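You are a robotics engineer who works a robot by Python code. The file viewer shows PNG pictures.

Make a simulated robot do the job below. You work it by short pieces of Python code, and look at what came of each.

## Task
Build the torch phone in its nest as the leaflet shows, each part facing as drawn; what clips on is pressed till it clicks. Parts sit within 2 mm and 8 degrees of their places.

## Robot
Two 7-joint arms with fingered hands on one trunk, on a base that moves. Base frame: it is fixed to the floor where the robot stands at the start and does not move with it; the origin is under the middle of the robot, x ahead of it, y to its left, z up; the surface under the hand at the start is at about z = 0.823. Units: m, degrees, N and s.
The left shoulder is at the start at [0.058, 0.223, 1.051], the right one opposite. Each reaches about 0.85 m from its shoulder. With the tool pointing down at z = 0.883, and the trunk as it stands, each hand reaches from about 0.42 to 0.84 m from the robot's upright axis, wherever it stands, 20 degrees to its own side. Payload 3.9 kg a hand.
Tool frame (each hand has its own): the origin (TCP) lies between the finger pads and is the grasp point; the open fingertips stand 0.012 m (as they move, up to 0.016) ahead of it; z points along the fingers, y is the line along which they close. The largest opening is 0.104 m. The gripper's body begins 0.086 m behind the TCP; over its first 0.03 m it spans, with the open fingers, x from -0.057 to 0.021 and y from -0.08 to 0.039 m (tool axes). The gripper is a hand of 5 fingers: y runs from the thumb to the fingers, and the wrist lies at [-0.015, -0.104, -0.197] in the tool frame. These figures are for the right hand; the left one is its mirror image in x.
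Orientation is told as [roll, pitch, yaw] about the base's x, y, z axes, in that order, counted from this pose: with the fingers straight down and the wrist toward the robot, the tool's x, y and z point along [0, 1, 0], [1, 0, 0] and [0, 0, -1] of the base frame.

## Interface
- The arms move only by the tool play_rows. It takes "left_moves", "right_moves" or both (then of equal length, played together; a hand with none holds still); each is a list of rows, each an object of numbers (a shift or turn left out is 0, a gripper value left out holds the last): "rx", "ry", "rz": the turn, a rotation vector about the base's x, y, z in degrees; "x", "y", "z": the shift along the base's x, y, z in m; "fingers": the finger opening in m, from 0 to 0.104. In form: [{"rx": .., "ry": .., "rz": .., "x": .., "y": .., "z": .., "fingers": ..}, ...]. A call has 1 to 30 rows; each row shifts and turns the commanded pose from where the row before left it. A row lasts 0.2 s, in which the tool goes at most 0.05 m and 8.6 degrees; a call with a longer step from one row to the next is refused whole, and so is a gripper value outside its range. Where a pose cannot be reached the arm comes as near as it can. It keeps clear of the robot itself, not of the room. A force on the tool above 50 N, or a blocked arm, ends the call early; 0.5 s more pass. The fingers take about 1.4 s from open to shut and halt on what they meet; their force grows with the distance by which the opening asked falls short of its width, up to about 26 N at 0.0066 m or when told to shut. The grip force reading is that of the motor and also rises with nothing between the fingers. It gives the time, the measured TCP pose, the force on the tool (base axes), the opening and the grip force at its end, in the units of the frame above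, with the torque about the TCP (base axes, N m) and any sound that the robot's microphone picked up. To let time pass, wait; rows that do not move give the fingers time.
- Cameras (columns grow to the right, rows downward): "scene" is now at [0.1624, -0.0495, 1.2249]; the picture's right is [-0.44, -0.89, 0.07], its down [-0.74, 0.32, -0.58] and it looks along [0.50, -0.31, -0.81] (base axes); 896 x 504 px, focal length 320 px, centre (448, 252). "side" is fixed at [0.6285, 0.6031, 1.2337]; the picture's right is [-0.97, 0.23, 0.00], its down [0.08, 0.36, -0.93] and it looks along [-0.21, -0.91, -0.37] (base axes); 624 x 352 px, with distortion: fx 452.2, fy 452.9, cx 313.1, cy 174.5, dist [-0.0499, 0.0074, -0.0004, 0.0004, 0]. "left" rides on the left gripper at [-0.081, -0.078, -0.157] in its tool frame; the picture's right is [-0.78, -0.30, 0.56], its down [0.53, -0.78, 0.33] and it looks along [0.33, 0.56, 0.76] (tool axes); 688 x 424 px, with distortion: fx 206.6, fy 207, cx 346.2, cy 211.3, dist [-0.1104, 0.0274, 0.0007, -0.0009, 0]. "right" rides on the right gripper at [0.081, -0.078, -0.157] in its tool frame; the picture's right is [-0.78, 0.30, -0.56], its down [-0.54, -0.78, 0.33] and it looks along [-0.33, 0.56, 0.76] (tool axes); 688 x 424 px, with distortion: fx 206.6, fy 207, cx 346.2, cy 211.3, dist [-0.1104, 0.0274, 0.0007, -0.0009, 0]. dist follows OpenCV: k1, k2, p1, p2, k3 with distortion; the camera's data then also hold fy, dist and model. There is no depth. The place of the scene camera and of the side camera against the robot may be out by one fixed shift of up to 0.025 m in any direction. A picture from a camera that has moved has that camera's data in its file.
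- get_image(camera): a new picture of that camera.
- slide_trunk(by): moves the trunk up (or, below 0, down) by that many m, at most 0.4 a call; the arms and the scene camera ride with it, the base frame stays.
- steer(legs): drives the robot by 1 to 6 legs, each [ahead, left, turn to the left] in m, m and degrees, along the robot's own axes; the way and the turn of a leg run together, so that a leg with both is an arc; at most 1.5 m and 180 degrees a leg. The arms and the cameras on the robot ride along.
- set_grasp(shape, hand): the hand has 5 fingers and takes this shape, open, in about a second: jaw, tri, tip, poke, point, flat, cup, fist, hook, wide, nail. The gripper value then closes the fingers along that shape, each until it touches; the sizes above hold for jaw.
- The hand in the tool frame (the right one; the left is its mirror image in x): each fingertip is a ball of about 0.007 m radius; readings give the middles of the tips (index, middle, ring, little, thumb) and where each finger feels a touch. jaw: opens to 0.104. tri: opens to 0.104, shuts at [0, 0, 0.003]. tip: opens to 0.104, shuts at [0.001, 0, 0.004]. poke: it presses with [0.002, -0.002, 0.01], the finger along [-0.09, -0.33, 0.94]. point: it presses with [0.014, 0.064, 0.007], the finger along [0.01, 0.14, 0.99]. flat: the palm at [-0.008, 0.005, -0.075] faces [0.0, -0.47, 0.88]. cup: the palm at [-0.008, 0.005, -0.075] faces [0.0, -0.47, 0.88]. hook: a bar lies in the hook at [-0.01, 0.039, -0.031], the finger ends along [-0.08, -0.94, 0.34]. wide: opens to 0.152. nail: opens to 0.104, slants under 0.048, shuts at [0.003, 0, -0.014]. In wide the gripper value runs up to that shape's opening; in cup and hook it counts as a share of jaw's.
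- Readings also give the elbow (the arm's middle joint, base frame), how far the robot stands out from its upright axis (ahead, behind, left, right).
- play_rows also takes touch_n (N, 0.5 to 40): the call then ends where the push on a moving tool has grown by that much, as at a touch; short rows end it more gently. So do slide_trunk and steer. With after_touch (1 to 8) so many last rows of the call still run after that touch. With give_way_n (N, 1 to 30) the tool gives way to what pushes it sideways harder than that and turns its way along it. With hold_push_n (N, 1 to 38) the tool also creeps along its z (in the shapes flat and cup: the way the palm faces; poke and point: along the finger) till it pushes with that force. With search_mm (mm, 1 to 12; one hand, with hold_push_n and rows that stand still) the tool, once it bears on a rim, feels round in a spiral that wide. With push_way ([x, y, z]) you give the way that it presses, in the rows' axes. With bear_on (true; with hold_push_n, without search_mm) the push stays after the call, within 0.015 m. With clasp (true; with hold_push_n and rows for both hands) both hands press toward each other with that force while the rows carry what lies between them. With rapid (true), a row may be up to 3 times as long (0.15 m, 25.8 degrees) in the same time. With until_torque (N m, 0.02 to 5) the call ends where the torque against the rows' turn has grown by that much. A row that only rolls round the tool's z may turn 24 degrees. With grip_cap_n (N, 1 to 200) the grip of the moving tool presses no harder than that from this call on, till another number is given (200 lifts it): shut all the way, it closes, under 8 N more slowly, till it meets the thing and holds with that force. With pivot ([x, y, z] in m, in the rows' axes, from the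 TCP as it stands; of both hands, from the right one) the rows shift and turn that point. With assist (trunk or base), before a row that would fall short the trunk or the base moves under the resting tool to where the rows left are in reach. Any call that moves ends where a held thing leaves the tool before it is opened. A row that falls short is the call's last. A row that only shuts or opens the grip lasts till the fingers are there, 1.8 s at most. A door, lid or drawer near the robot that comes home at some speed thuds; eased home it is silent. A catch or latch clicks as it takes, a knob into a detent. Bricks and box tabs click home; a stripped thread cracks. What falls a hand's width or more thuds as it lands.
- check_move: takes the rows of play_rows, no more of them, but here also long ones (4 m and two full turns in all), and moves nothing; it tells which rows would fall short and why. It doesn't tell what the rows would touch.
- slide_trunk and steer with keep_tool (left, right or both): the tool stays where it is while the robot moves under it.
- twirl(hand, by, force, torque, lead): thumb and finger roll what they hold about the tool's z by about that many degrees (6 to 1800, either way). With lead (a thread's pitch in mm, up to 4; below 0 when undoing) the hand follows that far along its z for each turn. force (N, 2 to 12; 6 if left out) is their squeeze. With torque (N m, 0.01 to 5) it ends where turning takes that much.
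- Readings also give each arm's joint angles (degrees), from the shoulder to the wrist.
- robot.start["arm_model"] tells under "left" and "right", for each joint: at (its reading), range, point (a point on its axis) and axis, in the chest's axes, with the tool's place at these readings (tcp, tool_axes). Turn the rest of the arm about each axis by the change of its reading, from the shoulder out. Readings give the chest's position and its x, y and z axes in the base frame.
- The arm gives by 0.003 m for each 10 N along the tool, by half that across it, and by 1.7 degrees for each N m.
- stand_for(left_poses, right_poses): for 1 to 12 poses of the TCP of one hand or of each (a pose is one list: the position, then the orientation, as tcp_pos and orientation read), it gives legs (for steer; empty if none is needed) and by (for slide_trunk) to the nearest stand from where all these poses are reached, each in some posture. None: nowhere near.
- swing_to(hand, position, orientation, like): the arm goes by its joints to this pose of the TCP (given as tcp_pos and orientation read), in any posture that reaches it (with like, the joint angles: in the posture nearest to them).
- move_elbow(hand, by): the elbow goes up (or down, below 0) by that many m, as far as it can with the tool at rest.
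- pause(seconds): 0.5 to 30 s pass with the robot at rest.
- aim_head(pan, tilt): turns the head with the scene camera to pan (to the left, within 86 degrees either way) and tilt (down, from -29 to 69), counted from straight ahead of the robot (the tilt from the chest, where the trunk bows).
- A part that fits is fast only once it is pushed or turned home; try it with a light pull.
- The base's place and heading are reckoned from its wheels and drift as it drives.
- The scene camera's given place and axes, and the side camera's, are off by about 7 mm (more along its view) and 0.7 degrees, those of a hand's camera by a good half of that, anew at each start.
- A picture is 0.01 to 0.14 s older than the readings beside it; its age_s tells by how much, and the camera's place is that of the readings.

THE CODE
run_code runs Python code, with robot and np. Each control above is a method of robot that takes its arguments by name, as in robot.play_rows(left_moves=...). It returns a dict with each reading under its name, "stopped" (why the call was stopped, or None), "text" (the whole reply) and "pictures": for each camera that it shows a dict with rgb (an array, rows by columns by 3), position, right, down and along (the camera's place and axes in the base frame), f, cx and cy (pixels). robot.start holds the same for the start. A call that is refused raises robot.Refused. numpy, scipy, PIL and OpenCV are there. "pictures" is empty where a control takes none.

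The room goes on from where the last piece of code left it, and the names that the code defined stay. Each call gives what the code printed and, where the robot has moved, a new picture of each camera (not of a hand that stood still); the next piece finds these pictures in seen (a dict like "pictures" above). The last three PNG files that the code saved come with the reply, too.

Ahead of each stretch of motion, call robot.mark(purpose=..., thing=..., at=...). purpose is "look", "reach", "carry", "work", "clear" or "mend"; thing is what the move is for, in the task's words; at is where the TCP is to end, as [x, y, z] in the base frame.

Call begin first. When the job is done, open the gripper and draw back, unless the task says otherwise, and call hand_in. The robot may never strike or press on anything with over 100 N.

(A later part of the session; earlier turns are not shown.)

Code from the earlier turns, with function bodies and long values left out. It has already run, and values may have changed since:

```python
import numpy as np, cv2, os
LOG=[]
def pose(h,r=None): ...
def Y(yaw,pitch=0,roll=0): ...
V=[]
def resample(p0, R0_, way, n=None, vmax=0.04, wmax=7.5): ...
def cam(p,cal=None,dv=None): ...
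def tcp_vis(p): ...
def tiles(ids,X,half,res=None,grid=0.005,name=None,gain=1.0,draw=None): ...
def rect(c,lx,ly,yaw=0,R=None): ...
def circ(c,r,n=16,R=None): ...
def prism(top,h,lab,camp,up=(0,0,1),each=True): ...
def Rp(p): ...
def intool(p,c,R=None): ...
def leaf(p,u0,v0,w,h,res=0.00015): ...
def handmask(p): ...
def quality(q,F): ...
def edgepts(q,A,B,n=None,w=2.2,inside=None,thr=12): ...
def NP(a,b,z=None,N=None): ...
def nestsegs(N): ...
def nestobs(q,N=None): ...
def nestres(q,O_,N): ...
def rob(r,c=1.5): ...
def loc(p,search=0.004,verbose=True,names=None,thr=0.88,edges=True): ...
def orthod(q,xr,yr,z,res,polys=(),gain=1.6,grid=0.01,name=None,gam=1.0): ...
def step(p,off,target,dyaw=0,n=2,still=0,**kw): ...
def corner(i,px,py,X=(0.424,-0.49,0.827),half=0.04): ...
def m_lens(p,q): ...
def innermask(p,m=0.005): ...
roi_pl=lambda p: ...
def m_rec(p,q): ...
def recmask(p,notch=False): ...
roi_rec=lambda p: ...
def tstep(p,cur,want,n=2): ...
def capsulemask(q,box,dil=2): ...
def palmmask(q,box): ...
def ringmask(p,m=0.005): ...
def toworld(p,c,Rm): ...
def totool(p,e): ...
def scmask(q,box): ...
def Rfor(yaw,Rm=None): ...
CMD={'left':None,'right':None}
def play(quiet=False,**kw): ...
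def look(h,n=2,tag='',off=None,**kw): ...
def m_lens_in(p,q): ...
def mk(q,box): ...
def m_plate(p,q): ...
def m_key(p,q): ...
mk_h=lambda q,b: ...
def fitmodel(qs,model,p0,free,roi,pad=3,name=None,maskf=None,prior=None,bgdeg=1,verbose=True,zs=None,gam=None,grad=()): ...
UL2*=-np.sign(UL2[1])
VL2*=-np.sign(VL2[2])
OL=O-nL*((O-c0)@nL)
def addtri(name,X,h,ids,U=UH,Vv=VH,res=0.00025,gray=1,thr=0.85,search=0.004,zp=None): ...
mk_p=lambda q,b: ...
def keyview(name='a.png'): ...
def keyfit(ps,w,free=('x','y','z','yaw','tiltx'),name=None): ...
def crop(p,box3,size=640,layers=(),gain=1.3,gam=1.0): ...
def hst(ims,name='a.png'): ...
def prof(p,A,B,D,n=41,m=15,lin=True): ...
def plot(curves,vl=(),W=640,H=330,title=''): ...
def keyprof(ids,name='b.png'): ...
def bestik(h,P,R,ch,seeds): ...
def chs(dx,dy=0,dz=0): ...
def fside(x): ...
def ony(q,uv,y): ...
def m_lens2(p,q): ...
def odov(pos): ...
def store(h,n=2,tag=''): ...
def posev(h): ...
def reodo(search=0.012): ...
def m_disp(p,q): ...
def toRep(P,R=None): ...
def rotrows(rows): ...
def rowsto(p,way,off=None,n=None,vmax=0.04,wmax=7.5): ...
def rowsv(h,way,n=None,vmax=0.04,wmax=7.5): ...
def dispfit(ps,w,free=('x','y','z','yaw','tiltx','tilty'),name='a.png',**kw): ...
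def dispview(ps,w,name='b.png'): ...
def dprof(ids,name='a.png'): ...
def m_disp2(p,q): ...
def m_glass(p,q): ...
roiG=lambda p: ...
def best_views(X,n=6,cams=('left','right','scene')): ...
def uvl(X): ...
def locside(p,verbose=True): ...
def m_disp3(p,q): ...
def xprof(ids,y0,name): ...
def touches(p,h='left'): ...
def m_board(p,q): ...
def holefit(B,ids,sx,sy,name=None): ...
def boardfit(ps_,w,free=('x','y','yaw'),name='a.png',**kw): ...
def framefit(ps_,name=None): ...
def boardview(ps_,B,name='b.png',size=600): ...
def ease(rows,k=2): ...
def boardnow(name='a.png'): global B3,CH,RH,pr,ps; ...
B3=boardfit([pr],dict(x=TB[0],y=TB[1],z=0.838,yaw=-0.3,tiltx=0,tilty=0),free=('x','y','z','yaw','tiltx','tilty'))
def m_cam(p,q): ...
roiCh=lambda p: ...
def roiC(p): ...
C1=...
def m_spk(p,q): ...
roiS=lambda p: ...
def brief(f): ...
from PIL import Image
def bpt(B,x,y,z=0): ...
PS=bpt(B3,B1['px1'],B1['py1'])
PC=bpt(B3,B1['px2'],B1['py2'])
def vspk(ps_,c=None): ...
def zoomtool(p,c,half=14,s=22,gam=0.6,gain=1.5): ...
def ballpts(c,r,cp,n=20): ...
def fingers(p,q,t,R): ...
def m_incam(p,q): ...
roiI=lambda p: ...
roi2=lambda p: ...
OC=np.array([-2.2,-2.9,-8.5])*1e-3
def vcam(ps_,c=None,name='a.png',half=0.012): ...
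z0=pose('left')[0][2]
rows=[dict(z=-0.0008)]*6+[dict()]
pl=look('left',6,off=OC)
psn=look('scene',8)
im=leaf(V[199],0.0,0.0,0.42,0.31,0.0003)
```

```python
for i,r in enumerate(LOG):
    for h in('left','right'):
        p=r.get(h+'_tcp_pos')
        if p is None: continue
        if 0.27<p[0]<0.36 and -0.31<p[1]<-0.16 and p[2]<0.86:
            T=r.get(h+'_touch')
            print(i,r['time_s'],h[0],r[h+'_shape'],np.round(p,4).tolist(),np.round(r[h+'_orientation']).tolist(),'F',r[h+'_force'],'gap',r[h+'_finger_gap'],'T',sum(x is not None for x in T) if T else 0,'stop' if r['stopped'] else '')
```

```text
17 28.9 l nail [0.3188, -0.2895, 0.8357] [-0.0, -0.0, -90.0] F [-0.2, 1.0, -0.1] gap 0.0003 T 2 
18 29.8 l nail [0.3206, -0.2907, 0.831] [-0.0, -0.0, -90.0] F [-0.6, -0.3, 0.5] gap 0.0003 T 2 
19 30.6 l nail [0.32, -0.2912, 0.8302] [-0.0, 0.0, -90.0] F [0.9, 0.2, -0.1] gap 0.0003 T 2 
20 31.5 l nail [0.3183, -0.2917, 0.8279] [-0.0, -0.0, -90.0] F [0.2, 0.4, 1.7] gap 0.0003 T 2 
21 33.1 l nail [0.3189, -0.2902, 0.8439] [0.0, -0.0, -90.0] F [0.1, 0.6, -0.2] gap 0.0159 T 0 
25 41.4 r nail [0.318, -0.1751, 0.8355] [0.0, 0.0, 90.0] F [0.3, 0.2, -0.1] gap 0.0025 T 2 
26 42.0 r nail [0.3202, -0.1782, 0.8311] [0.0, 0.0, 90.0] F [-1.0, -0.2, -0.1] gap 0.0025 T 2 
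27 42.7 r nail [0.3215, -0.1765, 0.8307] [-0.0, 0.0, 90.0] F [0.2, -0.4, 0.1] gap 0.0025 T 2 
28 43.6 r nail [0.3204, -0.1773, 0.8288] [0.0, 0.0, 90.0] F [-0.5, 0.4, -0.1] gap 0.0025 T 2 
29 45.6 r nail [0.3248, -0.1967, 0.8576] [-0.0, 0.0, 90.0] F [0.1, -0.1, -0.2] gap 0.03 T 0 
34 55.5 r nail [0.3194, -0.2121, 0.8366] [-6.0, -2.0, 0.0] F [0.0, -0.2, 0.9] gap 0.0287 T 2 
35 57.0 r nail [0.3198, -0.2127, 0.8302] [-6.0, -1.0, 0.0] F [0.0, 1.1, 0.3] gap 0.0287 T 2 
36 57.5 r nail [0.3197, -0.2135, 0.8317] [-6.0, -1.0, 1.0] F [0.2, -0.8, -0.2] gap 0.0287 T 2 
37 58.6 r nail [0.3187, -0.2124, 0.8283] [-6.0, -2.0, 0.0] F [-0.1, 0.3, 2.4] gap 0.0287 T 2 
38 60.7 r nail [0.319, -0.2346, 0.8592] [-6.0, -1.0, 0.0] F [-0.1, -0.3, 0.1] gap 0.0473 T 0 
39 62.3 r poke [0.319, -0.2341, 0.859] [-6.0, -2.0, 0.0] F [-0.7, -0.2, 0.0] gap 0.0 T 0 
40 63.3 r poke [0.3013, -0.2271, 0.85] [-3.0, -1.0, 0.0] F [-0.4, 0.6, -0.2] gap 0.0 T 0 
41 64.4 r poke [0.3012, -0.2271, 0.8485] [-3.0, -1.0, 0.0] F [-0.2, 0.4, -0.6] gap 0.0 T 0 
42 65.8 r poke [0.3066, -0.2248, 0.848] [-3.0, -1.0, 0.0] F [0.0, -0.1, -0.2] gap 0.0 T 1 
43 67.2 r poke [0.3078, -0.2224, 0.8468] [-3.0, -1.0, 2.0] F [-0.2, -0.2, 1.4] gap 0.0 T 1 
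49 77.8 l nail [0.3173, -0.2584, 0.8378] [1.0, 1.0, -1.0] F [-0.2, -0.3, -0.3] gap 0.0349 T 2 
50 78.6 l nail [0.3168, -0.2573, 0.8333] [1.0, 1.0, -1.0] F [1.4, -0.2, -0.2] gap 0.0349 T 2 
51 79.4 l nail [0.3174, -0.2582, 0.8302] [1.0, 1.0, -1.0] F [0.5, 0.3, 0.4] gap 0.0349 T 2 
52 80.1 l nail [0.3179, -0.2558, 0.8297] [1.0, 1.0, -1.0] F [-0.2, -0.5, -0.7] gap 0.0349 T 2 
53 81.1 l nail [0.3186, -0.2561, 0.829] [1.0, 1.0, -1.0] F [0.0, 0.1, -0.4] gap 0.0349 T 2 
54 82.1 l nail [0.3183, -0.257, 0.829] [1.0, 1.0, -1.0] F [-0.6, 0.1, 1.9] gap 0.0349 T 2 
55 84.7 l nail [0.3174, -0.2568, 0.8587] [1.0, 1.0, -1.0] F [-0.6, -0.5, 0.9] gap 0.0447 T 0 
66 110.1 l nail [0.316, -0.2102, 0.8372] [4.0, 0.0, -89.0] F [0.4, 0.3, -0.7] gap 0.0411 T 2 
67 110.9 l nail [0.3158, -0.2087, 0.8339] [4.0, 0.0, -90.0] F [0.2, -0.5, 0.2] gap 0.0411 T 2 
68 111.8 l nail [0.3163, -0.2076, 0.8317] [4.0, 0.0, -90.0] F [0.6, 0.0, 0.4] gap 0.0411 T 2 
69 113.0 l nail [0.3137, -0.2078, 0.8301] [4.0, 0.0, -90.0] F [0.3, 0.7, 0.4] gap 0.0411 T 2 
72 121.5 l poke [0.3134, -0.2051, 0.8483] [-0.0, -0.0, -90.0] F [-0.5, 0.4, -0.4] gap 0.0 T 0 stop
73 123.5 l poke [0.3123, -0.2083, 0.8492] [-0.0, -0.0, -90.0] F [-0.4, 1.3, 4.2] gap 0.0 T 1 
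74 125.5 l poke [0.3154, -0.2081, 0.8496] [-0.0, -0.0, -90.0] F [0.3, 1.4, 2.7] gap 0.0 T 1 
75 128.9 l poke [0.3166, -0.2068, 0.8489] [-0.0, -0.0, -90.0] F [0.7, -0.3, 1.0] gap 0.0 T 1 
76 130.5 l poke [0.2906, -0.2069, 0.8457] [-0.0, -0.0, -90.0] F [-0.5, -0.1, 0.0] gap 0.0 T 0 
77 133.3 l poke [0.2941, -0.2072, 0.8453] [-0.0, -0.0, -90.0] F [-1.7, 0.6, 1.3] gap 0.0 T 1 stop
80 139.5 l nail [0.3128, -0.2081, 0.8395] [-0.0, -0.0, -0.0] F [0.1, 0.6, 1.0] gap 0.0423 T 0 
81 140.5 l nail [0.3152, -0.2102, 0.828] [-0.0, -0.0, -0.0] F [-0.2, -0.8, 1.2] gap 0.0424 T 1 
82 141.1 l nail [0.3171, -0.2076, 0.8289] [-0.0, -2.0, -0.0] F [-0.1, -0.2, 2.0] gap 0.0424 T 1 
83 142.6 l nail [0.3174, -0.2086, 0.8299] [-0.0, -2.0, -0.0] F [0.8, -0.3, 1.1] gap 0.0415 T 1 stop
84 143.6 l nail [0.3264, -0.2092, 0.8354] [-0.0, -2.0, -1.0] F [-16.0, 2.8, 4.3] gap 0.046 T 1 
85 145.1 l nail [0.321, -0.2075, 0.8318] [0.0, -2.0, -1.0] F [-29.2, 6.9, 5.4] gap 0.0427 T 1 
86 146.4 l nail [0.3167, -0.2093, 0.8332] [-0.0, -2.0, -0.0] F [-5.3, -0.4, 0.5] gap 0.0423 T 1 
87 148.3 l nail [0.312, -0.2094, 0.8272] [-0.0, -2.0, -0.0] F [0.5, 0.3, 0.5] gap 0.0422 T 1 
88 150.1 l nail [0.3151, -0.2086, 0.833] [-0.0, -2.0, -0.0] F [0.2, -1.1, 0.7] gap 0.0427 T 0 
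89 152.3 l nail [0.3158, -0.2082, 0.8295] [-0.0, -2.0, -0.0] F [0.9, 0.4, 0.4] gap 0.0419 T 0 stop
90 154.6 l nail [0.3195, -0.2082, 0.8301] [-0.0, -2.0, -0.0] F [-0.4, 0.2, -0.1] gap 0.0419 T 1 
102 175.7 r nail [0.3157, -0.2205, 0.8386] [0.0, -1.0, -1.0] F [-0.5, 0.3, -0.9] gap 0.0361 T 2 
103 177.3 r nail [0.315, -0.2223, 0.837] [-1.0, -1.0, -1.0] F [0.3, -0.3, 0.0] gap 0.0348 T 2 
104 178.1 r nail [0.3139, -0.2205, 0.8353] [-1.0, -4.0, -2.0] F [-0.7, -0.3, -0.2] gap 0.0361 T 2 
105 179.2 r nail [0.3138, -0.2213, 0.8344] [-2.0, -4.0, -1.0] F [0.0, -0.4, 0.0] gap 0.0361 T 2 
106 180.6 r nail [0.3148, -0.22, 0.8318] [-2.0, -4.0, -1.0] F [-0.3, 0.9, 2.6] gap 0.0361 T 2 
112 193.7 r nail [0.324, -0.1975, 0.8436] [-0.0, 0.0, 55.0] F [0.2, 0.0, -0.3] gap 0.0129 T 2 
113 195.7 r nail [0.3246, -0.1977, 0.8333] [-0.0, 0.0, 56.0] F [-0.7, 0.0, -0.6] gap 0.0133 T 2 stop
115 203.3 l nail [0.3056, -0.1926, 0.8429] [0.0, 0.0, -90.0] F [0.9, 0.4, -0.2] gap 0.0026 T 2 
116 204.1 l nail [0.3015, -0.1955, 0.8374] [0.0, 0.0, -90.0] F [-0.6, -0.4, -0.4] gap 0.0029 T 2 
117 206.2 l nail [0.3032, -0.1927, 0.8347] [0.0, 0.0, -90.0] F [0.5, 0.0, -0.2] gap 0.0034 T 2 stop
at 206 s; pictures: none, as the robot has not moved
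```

```python
robot.mark(purpose='work',thing='speaker',at=[0.327,-0.2028,0.836])
t,R=tcp_vis(pl); ON=np.array([-0.002,-0.0026,-0.0065])
tgt=np.array([PS[0],PS[1],0.8455]); d=tgt-(t+R@ON); print(d)
rows=[dict(fingers=0.009,z=0.0003),dict(),dict(z=0.004),dict(z=0.004),dict(z=0.001),dict(x=d[0]*0.5,y=d[1]*0.5),dict(x=d[0]*0.5,y=d[1]*0.5),dict(z=float(d[2]-0.0093))]
rows=[{k:float(v) for k,v in w.items()} for w in rows]
r=play(left_moves=rows)
pl=look('left',4,off=ON); psn=look('scene',4)
bx=np.vstack([rect([0.315,-0.198,0.838],0.05,0.05),rect([0.315,-0.198,0.846],0.05,0.05)])
Cs=dict(C1); Cs.update(rest=0,l=0.0082,h=0.0038,hb=0.0013,x=PC[0],y=PC[1],z=0.8434,yaw=0)
hst([crop(p,bx,gam=0.7,gain=1.1,size=620,layers=[l for l in m_board(B3,cam(p)) if l[0] in('w','ws')]+[l for l in m_cam(Cs,cam(p)) if l[0] in('b','c')]) for p in (pl,psn)],'a.png')
```

```text
[ 0.01999015 -0.0051107   0.0048544 ]
t=208.5 stopped=None
 left pos [0.323, -0.2003, 0.8394] ori [0.0, 0.0, -89.9] F [0.4, 0.2, -0.2] meanF None gap 0.0089 grip 0.0
   tips [-0.0033, 0.0125, -0.013] [-0.0012, -0.0125, -0.0144] touch None
view 209 left n 10 med 0.09 max 0.35 edges 57 0.05 [-0.06 -0.16 -0.48] [ 4.1 -2.6  1.5] ['screwR', 'covhole', 'covgrill']
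  tcp [ 0.3272 -0.2039  0.8403] [0.05, 0.06, -90.16] point [ 0.3252  -0.20135  0.84681] vis-cmd [ 0.1 -1.2  1.3]
view 210 scene n 30 med 0.06 max 0.67 edges 68 0.13 [-0.04  0.02 -0.59] [ 2.9  0.8 -0.1] ['screwR', 'covhole', 'simY']
at 209 s; pictures: scene, left, side, a.png
```

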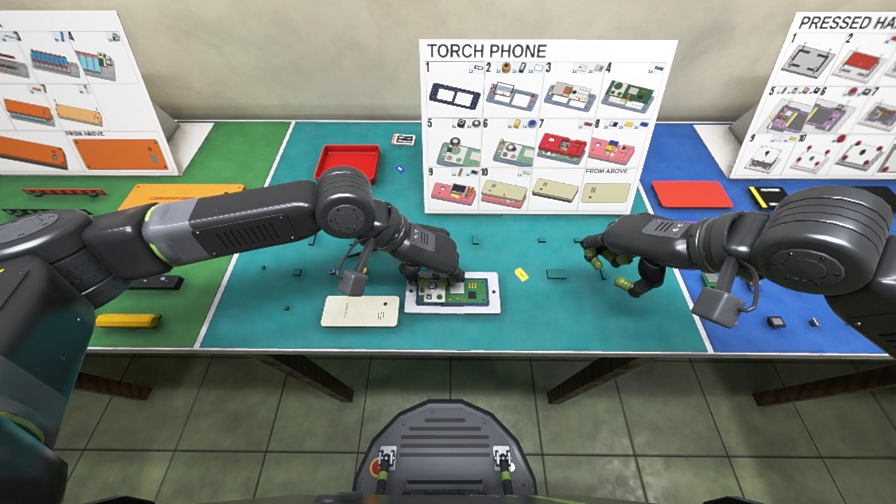

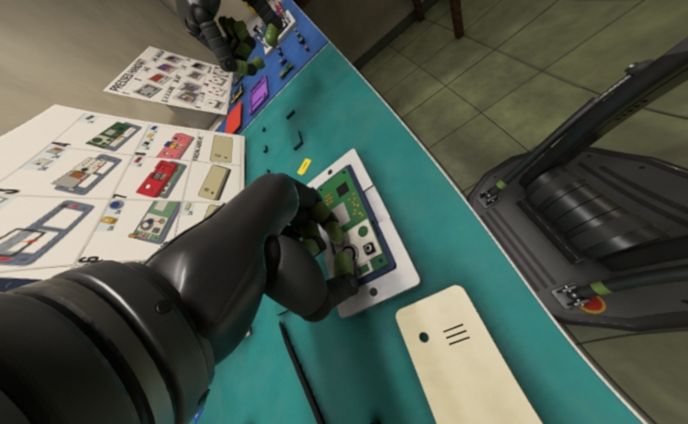

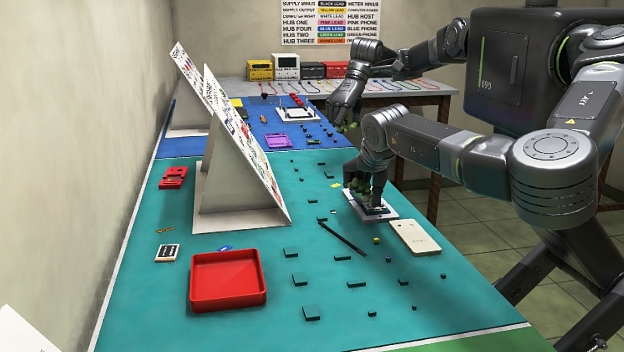

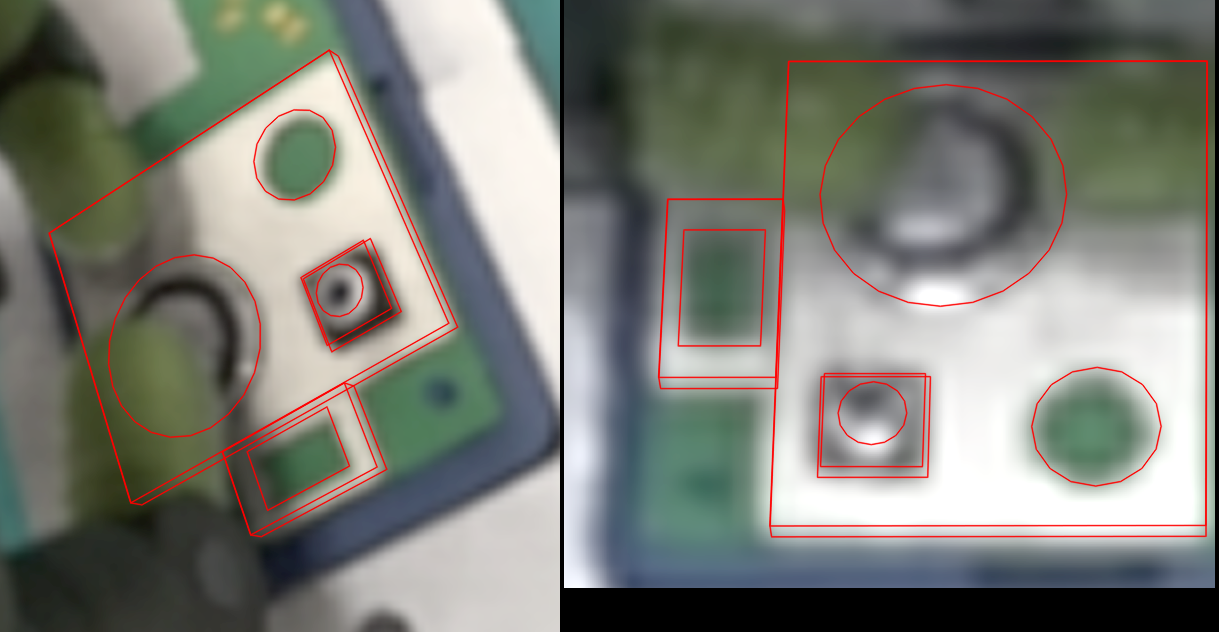

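```python
r=play(left_moves=[dict(y=0.0033,z=-0.002),dict(z=-0.0015)],quiet=True)
r=play(left_moves=[dict()]*4,hold_push_n=10)
pl=look('left',2,off=ON); print(touches(pl))
```

```text
t=210.6 stopped=None
 left pos [0.3228, -0.1964, 0.8336] ori [0.1, -0.2, -89.6] F [-0.5, 2.2, 9.9] meanF [0.04, 0.28, 7.67] gap 0.0103 grip 0.1
   tips [-0.0033, 0.0111, -0.0146] [-0.0012, -0.0117, -0.0159] touch [[-0.007, 0.0071, -0.0089], None, None, None, [-0.0001, -0.0077, -0.0079]]
view 211 left n 10 med 0.13 max 0.36 edges 56 0.07 [ 0.02 -0.21 -0.49] [ 2.8 -3.  -1.6] ['screwR', 'covhole', 'covgrill']
  tcp [ 0.327  -0.2004  0.8333] [0.27, -0.24, -90.12] point [ 0.325   -0.19774  0.83977] vis-cmd [0. 0. 0.]
[[320.0, -207.4, 842.2], None, None, None, [326.9, -192.6, 841.2]]
at 211 s; pictures: scene, left, side
```

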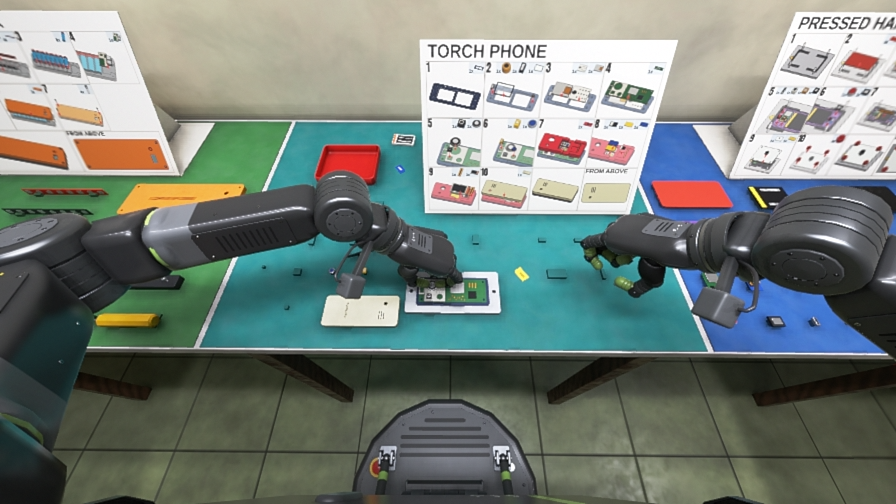

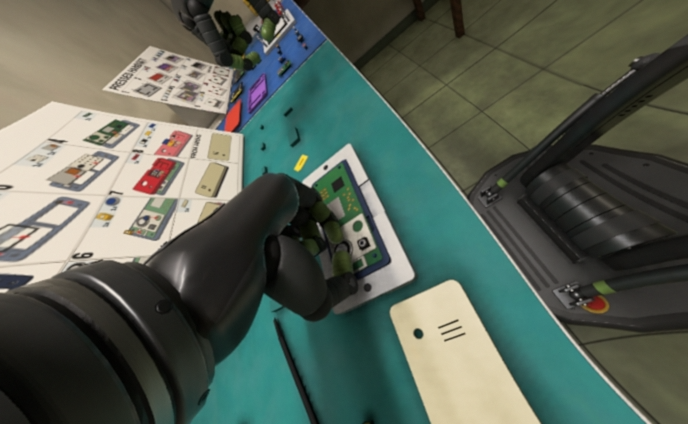

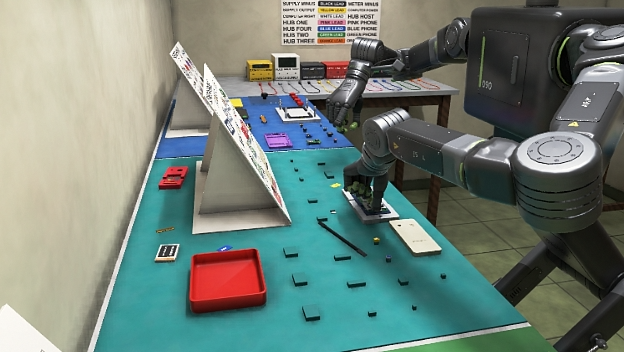

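```python
robot.mark(purpose='work',thing='board',at=[0.323,-0.243,0.833])
rows=[dict(z=0.005),dict(z=0.004),dict(x=-0.001,y=-0.021,z=0.0),dict(x=-0.001,y=-0.021,z=-0.001),dict(z=-0.004),dict(z=-0.001)]
r=play(left_moves=rows)
r=play(left_moves=[dict()]*5,hold_push_n=15)
pl=look('left',2,off=ON); print(touches(pl)); psn=look('scene',3)
```

```text
t=212.4 stopped=None
 left pos [0.3205, -0.2388, 0.8299] ori [0.0, -0.1, -89.6] F [0.3, 0.0, 1.1] meanF None gap 0.0107 grip 0.1
   tips [-0.0029, 0.0123, -0.0142] [-0.0022, -0.0132, -0.0148] touch [[-0.006, 0.0163, -0.0069], None, None, None, None]
t=213.7 stopped=None
 left pos [0.3213, -0.2414, 0.8295] ori [0.1, -0.8, -89.8] F [1.6, -1.6, 13.9] meanF [0.42, -0.4, 9.87] gap 0.0107 grip 3.0
   tips [-0.0038, 0.0102, -0.0164] [-0.0017, -0.0111, -0.0169] touch [[-0.0069, 0.0135, -0.0091], None, None, None, [-0.0023, -0.012, -0.0082]]
view 212 left n 8 med 0.20 max 0.41 edges 59 0.15 [ 0.03 -0.17 -0.52] [ 2.5 -2.6 -0.7] ['screwL', 'spudR']
  tcp [ 0.3248 -0.2449  0.8296] [0.35, -0.5, -90.09] point [ 0.32279 -0.24223  0.83603] vis-cmd [0. 0. 0.]
[[317.9, -258.3, 838.7], None, None, None, [322.5, -232.8, 837.6]]
view 213 scene n 31 med 0.06 max 0.55 edges 69 0.15 [-0.05  0.   -0.59] [ 2.8  0.9 -0.3] ['screwL', 'screwR', 'simY', 'spudL']
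at 214 s; pictures: scene, left, side
```

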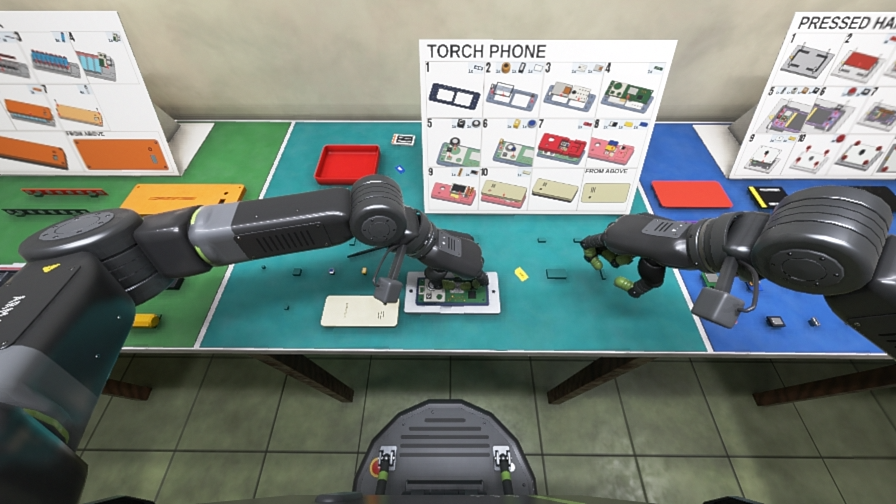

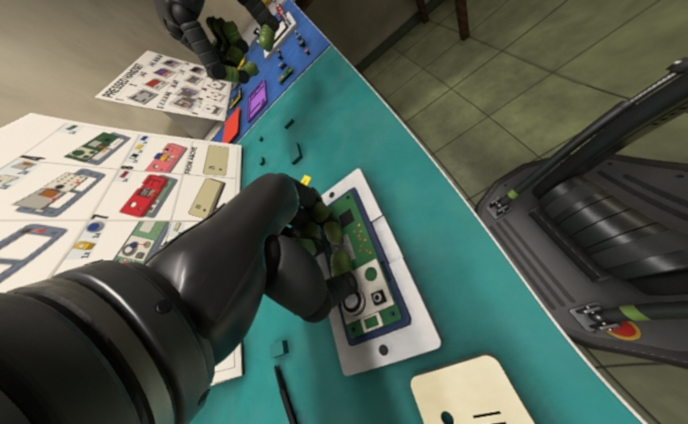

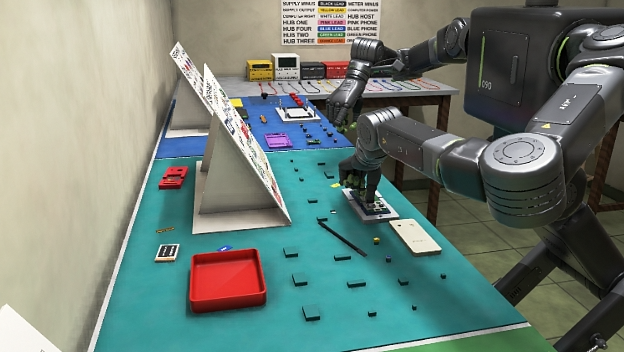

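```python
XL=np.array([0.358,-0.0753,0.8356]); XM=np.array([0.359,-0.015,0.834])
a=best_views(XL,8); b=best_views(XM,8); print(a,b)
tiles(a[:6],XL,0.012,name='a.png',gain=1.1); tiles(b[:6],XM,0.012,name='b.png',gain=1.2)
im=leaf(V[191],0.105,0.115,0.105,0.09,0.0001); Image.fromarray(np.clip(im,0,255).astype(np.uint8)).save('c.png')
```

```text
[(1.26, 57, 'right', [247, 122]), (1.26, 56, 'right', [245, 122]), (1.26, 55, 'right', [245, 121]), (1.22, 52, 'right', [245, 128]), (1.21, 177, 'right', [230, 124]), (1.2, 176, 'right', [229, 126]), (1.2, 175, 'right', [226, 128]), (1.18, 174, 'right', [228, 127])] [(1.48, 57, 'right', [179, 66]), (1.48, 56, 'right', [176, 67]), (1.48, 55, 'right', [176, 66]), (1.41, 177, 'right', [161, 76]), (1.41, 52, 'right', [178, 75]), (1.39, 176, 'right', [161, 79]), (1.39, 175, 'right', [157, 81]), (1.36, 174, 'right', [160, 80])]
Traceback (most recent call last):
  File "code190", line 3, in <module>
    tiles(a[:6],XL,0.012,name='a.png',gain=1.1); tiles(b[:6],XM,0.012,name='b.png',gain=1.2)
    ~~~~~^^^^^^^^^^^^^^^^^^^^^^^^^^^^^^^^^^^^^^
  File "code17", line 48, in tiles
    q=cam(V[i]) if not isinstance(i,dict) else i
          ~^^^
TypeError: list indices must be integers or slices, not tuple
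at 214 s; pictures: none, as the robot has not moved
```

```python
ids=[57,176,194,196,207,209]
tiles(ids,XL,0.012,name='a.png',gain=1.1); tiles([57,176,194,196,198,95],XM,0.012,name='b.png',gain=1.2)
im=leaf(V[191],0.105,0.115,0.105,0.09,0.0001); Image.fromarray(np.clip(im,0,255).astype(np.uint8)).save('c.png')
```

```text
at 214 s; pictures: a.png, b.png, c.png
```

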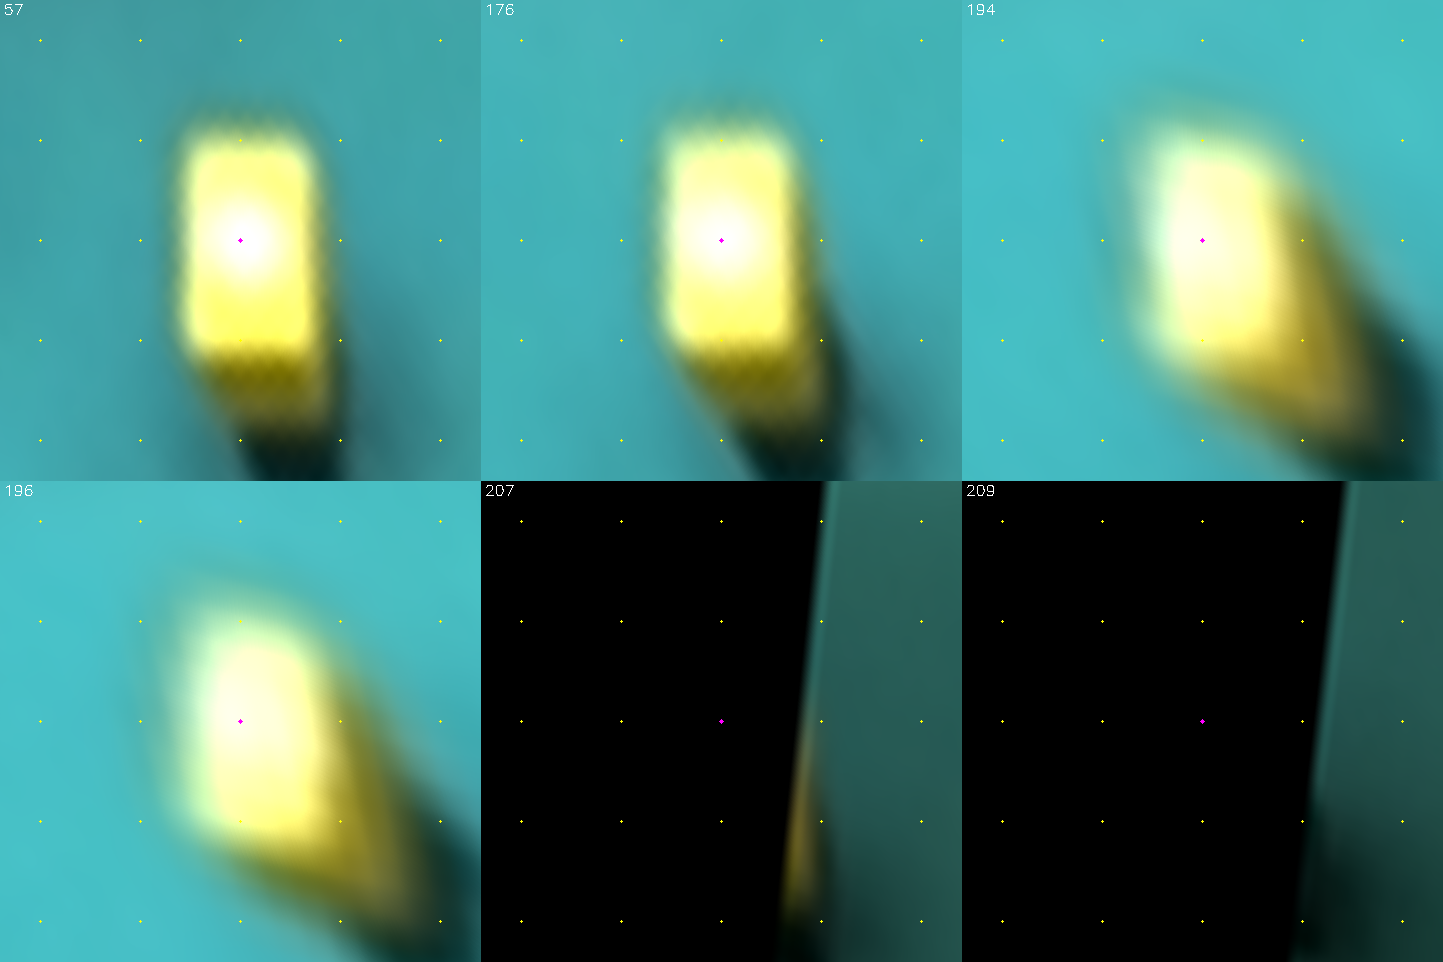

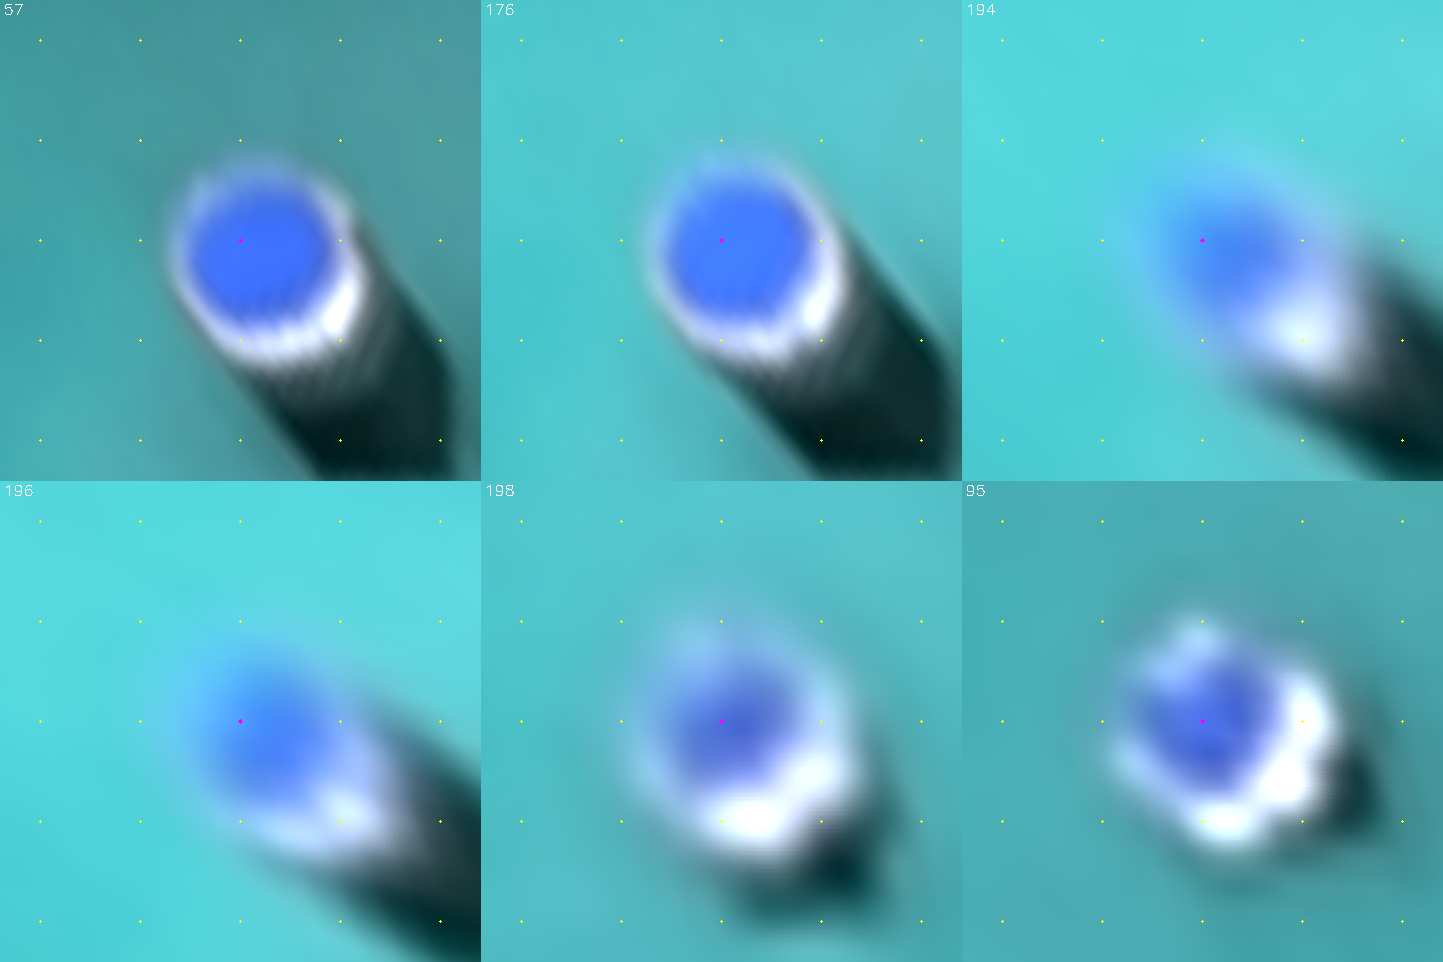

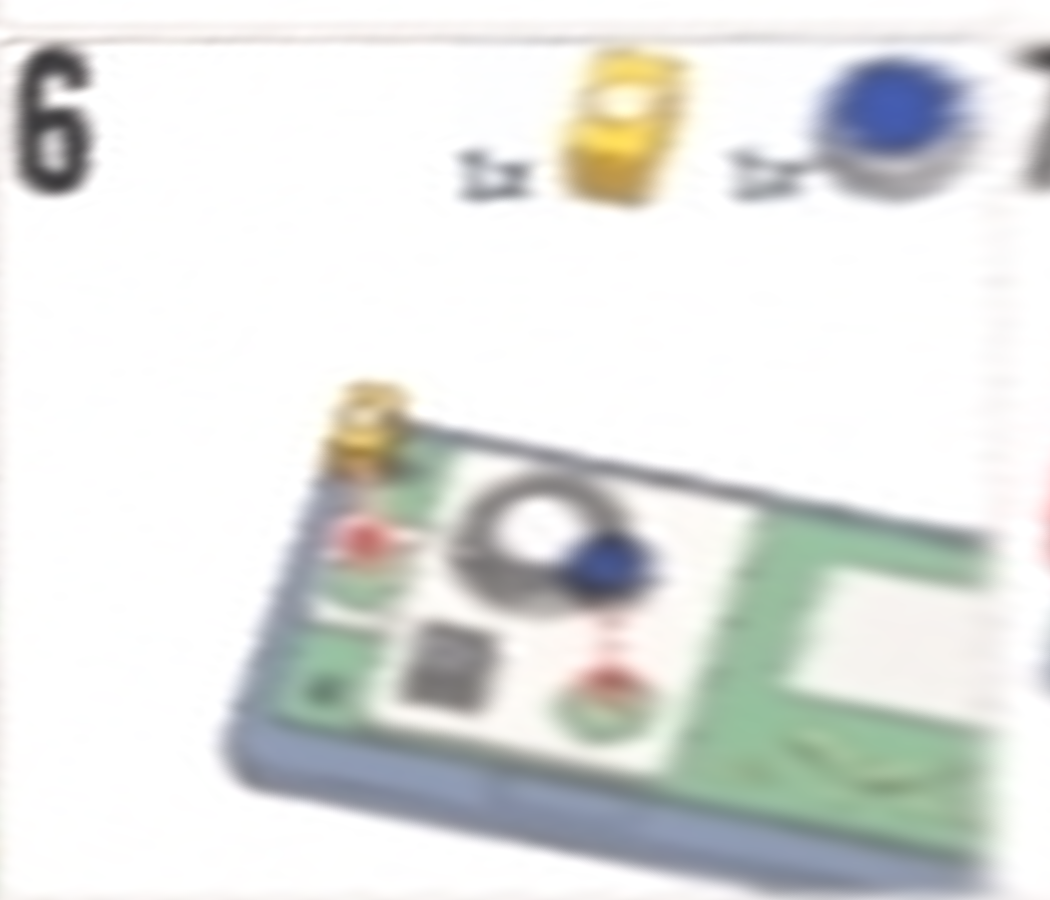

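```python
def m_led(p,q):
    c=np.array([p['x'],p['y'],p['z']]); R=Rp(p); up=R[:,2]; cp=q['position']; L=[]
    if p.get('rest',1): L+=prism(rect([p['rx'],p['ry'],0.8303],p['rlx'],p['rly'],-0.4),0.0067,'r',cp)
    L+=prism(rect(c,p['lx'],p['ly'],R=R),p['h'],'b',cp,up)+[('w',circ(c,0.002,12,R=R),None)]
    return L
def m_mot(p,q):
    c=np.array([p['x'],p['y'],p['z']]); R=Rp(p); up=R[:,2]; cp=q['position']; L=[]
    if p.get('rest',1): L+=prism(rect([p['rx'],p['ry'],0.8303],p['rl'],p['rl'],-0.4),0.0067,'r',cp)
    L+=prism(circ(c,p['r'],16,R=R),p['h'],'b',cp,up,each=False)+[('u',circ(c,p['ri'],16,R=R),None)]
    return L
L0=dict(x=0.358,y=-0.0756,z=0.8356,lx=0.0098,ly=0.006,h=0.0045,yaw=0,rx=0.358,ry=-0.0756,rlx=0.006,rly=0.004,blur=1.0)
roiL=lambda p:np.vstack([rect([p['x'],p['y'],p['z']],0.011,0.008),rect([p['x'],p['y'],p['z']-0.007],0.011,0.008)])
L1=fitmodel([cam(V[i]) for i in(57,176,196,198,95)],m_led,L0,['x','y','z','lx','ly','h','yaw','rx','ry','blur'],roiL,pad=2,name='a.png')
M0=dict(x=0.3585,y=-0.0158,z=0.8336,r=0.0048,ri=0.0038,h=0.0033,rx=0.3585,ry=-0.0158,rl=0.006,blur=1.0)
roiM=lambda p:np.vstack([rect([p['x'],p['y'],p['z']],0.011,0.011),rect([p['x'],p['y'],p['z']-0.006],0.011,0.011)])
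M1=fitmodel([cam(V[i]) for i in(57,176,196,198,95)],m_mot,M0,['x','y','z','r','ri','h','rx','ry','rl'],roiM,pad=2,name='b.png')
```

```text
x=358.41(0.12) y=-75.44(0.06) z=834.87(0.14) lx=10.23(0.10) ly=6.01(0.07) h=4.72(0.16) yaw=-0.10(0.54) rx=357.54(0.15) ry=-76.01(0.10) blur=1.11(0.05) rms 9.6
x=358.77(0.10) y=-15.64(0.08) z=833.54(0.13) r=4.36(0.04) ri=3.72(0.12) h=1.05(0.11) rx=358.23(0.06) ry=-16.16(0.05) rl=6.94(0.05) rms 8.2
at 214 s; pictures: a.png, b.png
```

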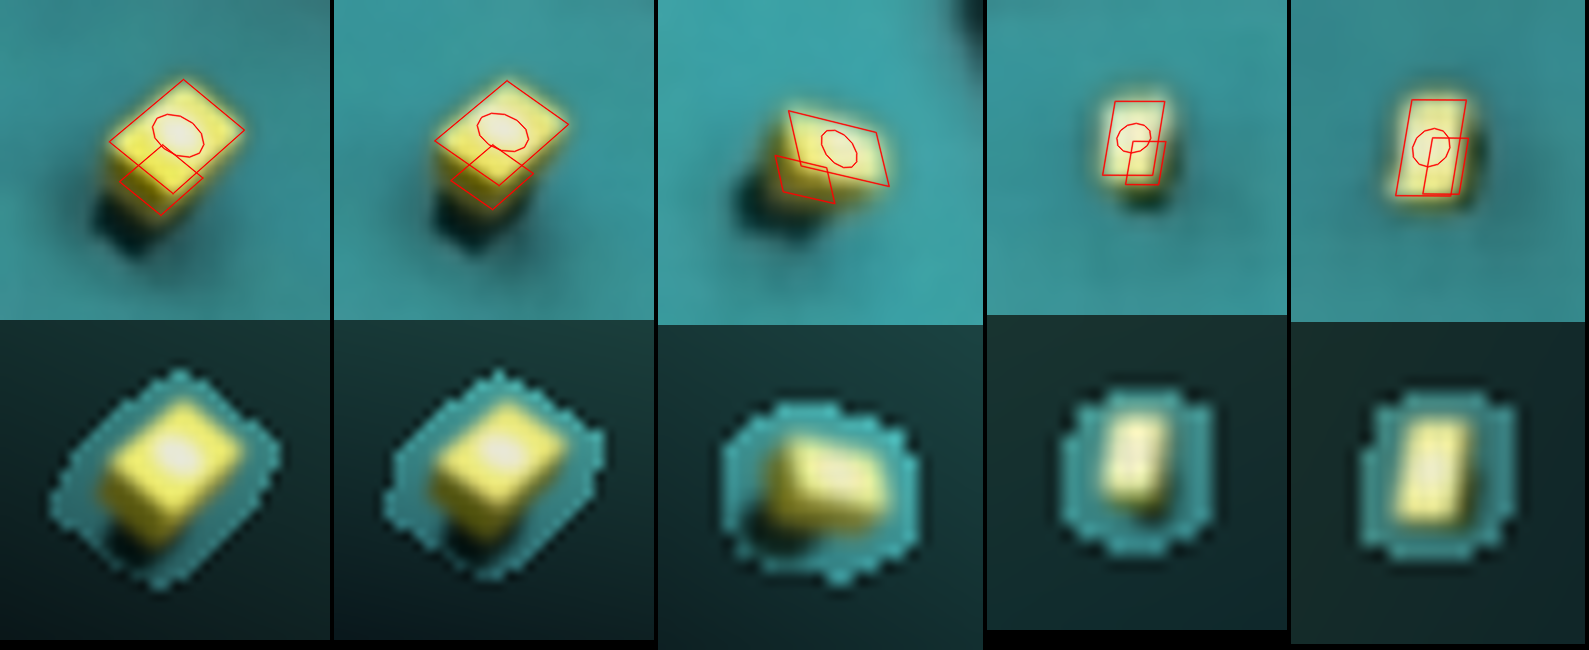

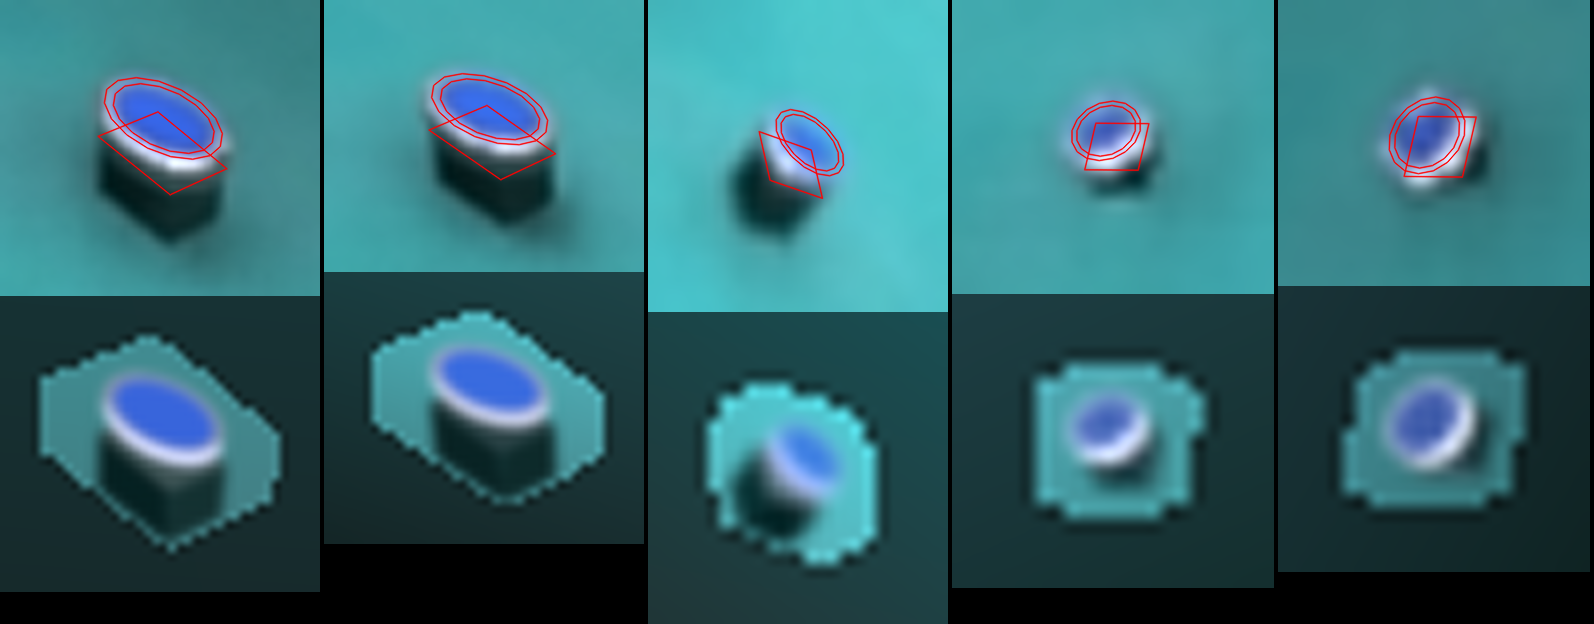

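```python
robot.mark(purpose='reach',thing='motor',at=[0.358,-0.019,0.825])
XM=np.array([0.3586,-0.0158,0.8335]); OM=np.array([-0.0025,-0.0024,-0.0086])
t,R=tcp_vis(pl)
rows=[dict(z=0.008),dict(z=0.012),dict(z=0.006)]
p0=t+[0,0,0.022]; Rg=Y(-62)
rows+=rotrows(resample(p0,R,[(p0+[0.01,0.06,0.008],Y(-83),0.016),(XM+[0,-0.03,0.026]-Rg@OM,Rg),(XM+[0,0,0.009]-Rg@OM,Rg)],vmax=0.035))+[dict()]
CMD['left']=None
r=play(left_moves=rows)
pl=look('left',3,off=OM); psn=look('scene',3)
M2=fitmodel([cam(pl)],m_mot,M1,['x','y'],roiM,pad=2,name='a.png',maskf=mk_h)
print(intool(pl,[M2['x'],M2['y'],M2['z']]))
```

```text
t=214.7 stopped=stopped in row 3 (left hand): the held thing left the tool; the commanded pose is now the measured one
 left pos [0.3209, -0.2384, 0.8311] ori [0.0, -0.1, -89.7] F [0.4, -0.1, 0.3] meanF None gap 0.0095 grip 0.0
   tips [-0.0035, 0.0127, -0.0137] [-0.0037, -0.0125, -0.0151] touch [[-0.0058, 0.0155, -0.007], None, None, None, None]
 stopped in row 3 (left hand): the held thing left the tool; the commanded pose is now the measured one
view 214 left n 8 med 0.18 max 0.38 edges 60 0.13 [ 0.02 -0.14 -0.62] [ 2.5 -2.8  0. ] ['screwL', 'spudR']
  tcp [ 0.3249 -0.242   0.8316] [0.14, 0.03, -90.13] point [ 0.32239 -0.2396   0.84018] vis-cmd [0. 0. 0.]
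view 215 scene n 31 med 0.07 max 0.63 edges 68 0.13 [-0.05  0.   -0.59] [ 2.7  0.9 -0.2] ['screwL', 'screwR', 'simY', 'spudL']
Traceback (most recent call last):
  File "code193", line 10, in <module>
    M2=fitmodel([cam(pl)],m_mot,M1,['x','y'],roiM,pad=2,name='a.png',maskf=mk_h)
  File "code71", line 58, in fitmodel
    s=least_squares(f,np.zeros(len(free)),jac,loss='soft_l1',f_scale=2.0,max_nfev=25,xtol=1e-3,ftol=1e-4,x_scale=1.0)
  File "code71", line 55, in f
    return np.concatenate(r)
           ~~~~~~~~~~~~~~^^^
ValueError: need at least one array to concatenate
at 215 s; pictures: scene, side
```

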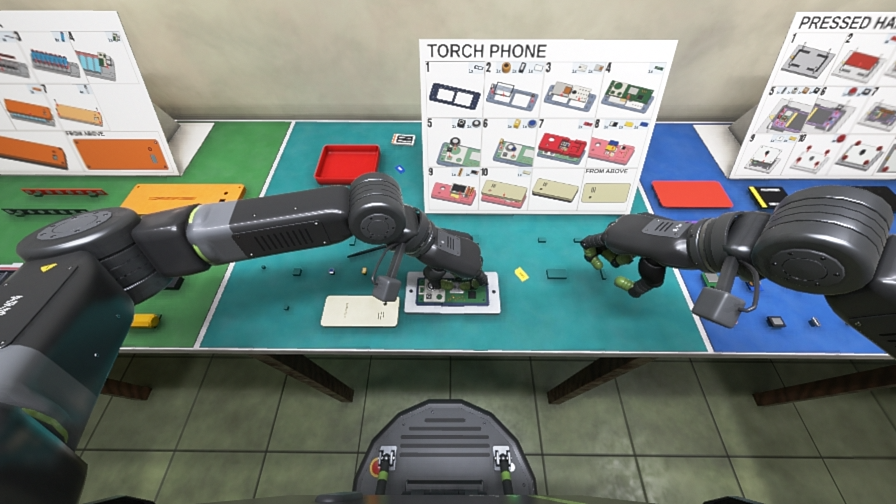

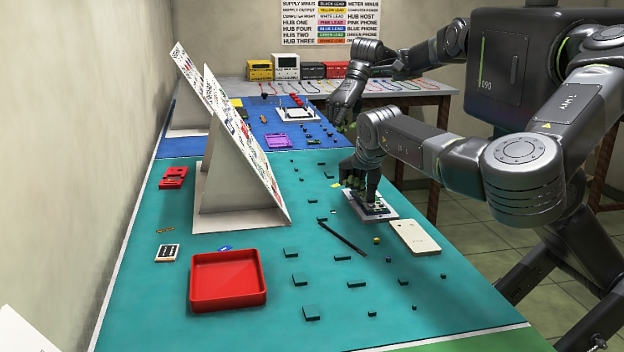

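```python
t,R=tcp_vis(pl)
rows=[dict(z=0.008,fingers=0.016),dict(z=0.010),dict(z=0.004)]
p0=t+[0,0,0.022]; Rg=Y(-62)
rows+=rotrows(resample(p0,R,[(p0+[0.01,0.06,0.006],Y(-83),0.016),(XM+[0,-0.03,0.026]-Rg@OM,Rg),(XM+[0,0,0.009]-Rg@OM,Rg)],vmax=0.035))+[dict()]
r=play(left_moves=rows)
pl=look('left',3,off=OM); psn=look('scene',3)
M2=fitmodel([cam(pl)],m_mot,M1,['x','y'],roiM,pad=2,name='a.png',maskf=mk_h)
print(intool(pl,[M2['x'],M2['y'],M2['z']]))
```

```text
t=217.7 stopped=None
 left pos [0.3555, -0.0122, 0.834] ori [-0.1, -0.2, -61.8] F [-0.5, -0.4, 0.2] meanF None gap 0.016 grip 0.1
   tips [-0.0038, 0.0149, -0.0145] [-0.0033, -0.0157, -0.0152] touch None
view 216 left n 22 med 0.08 max 0.33 edges 80 0.11 [-0.   -0.08 -0.53] [ 3.8 -2.8  0.8] ['screwL', 'covhole', 'covgrill', 'sd', 'spudR']
  tcp [ 0.3608 -0.0166  0.8344] [-0.07, -0.32, -62.24] point [ 0.35744 -0.01561  0.84303] vis-cmd [ 1.3 -0.3  0.5]
view 217 scene n 33 med 0.07 max 0.52 edges 80 0.11 [-0.05  0.02 -0.59] [ 2.8  1.  -0.2] ['screwL', 'screwR', 'covhole', 'simY', 'sd', 'spudR']
x=357.64(0.56) y=-15.69(1.56) rms 4.7
[-2.35 -2.29  0.89]
at 218 s; pictures: scene, left, side, a.png
```

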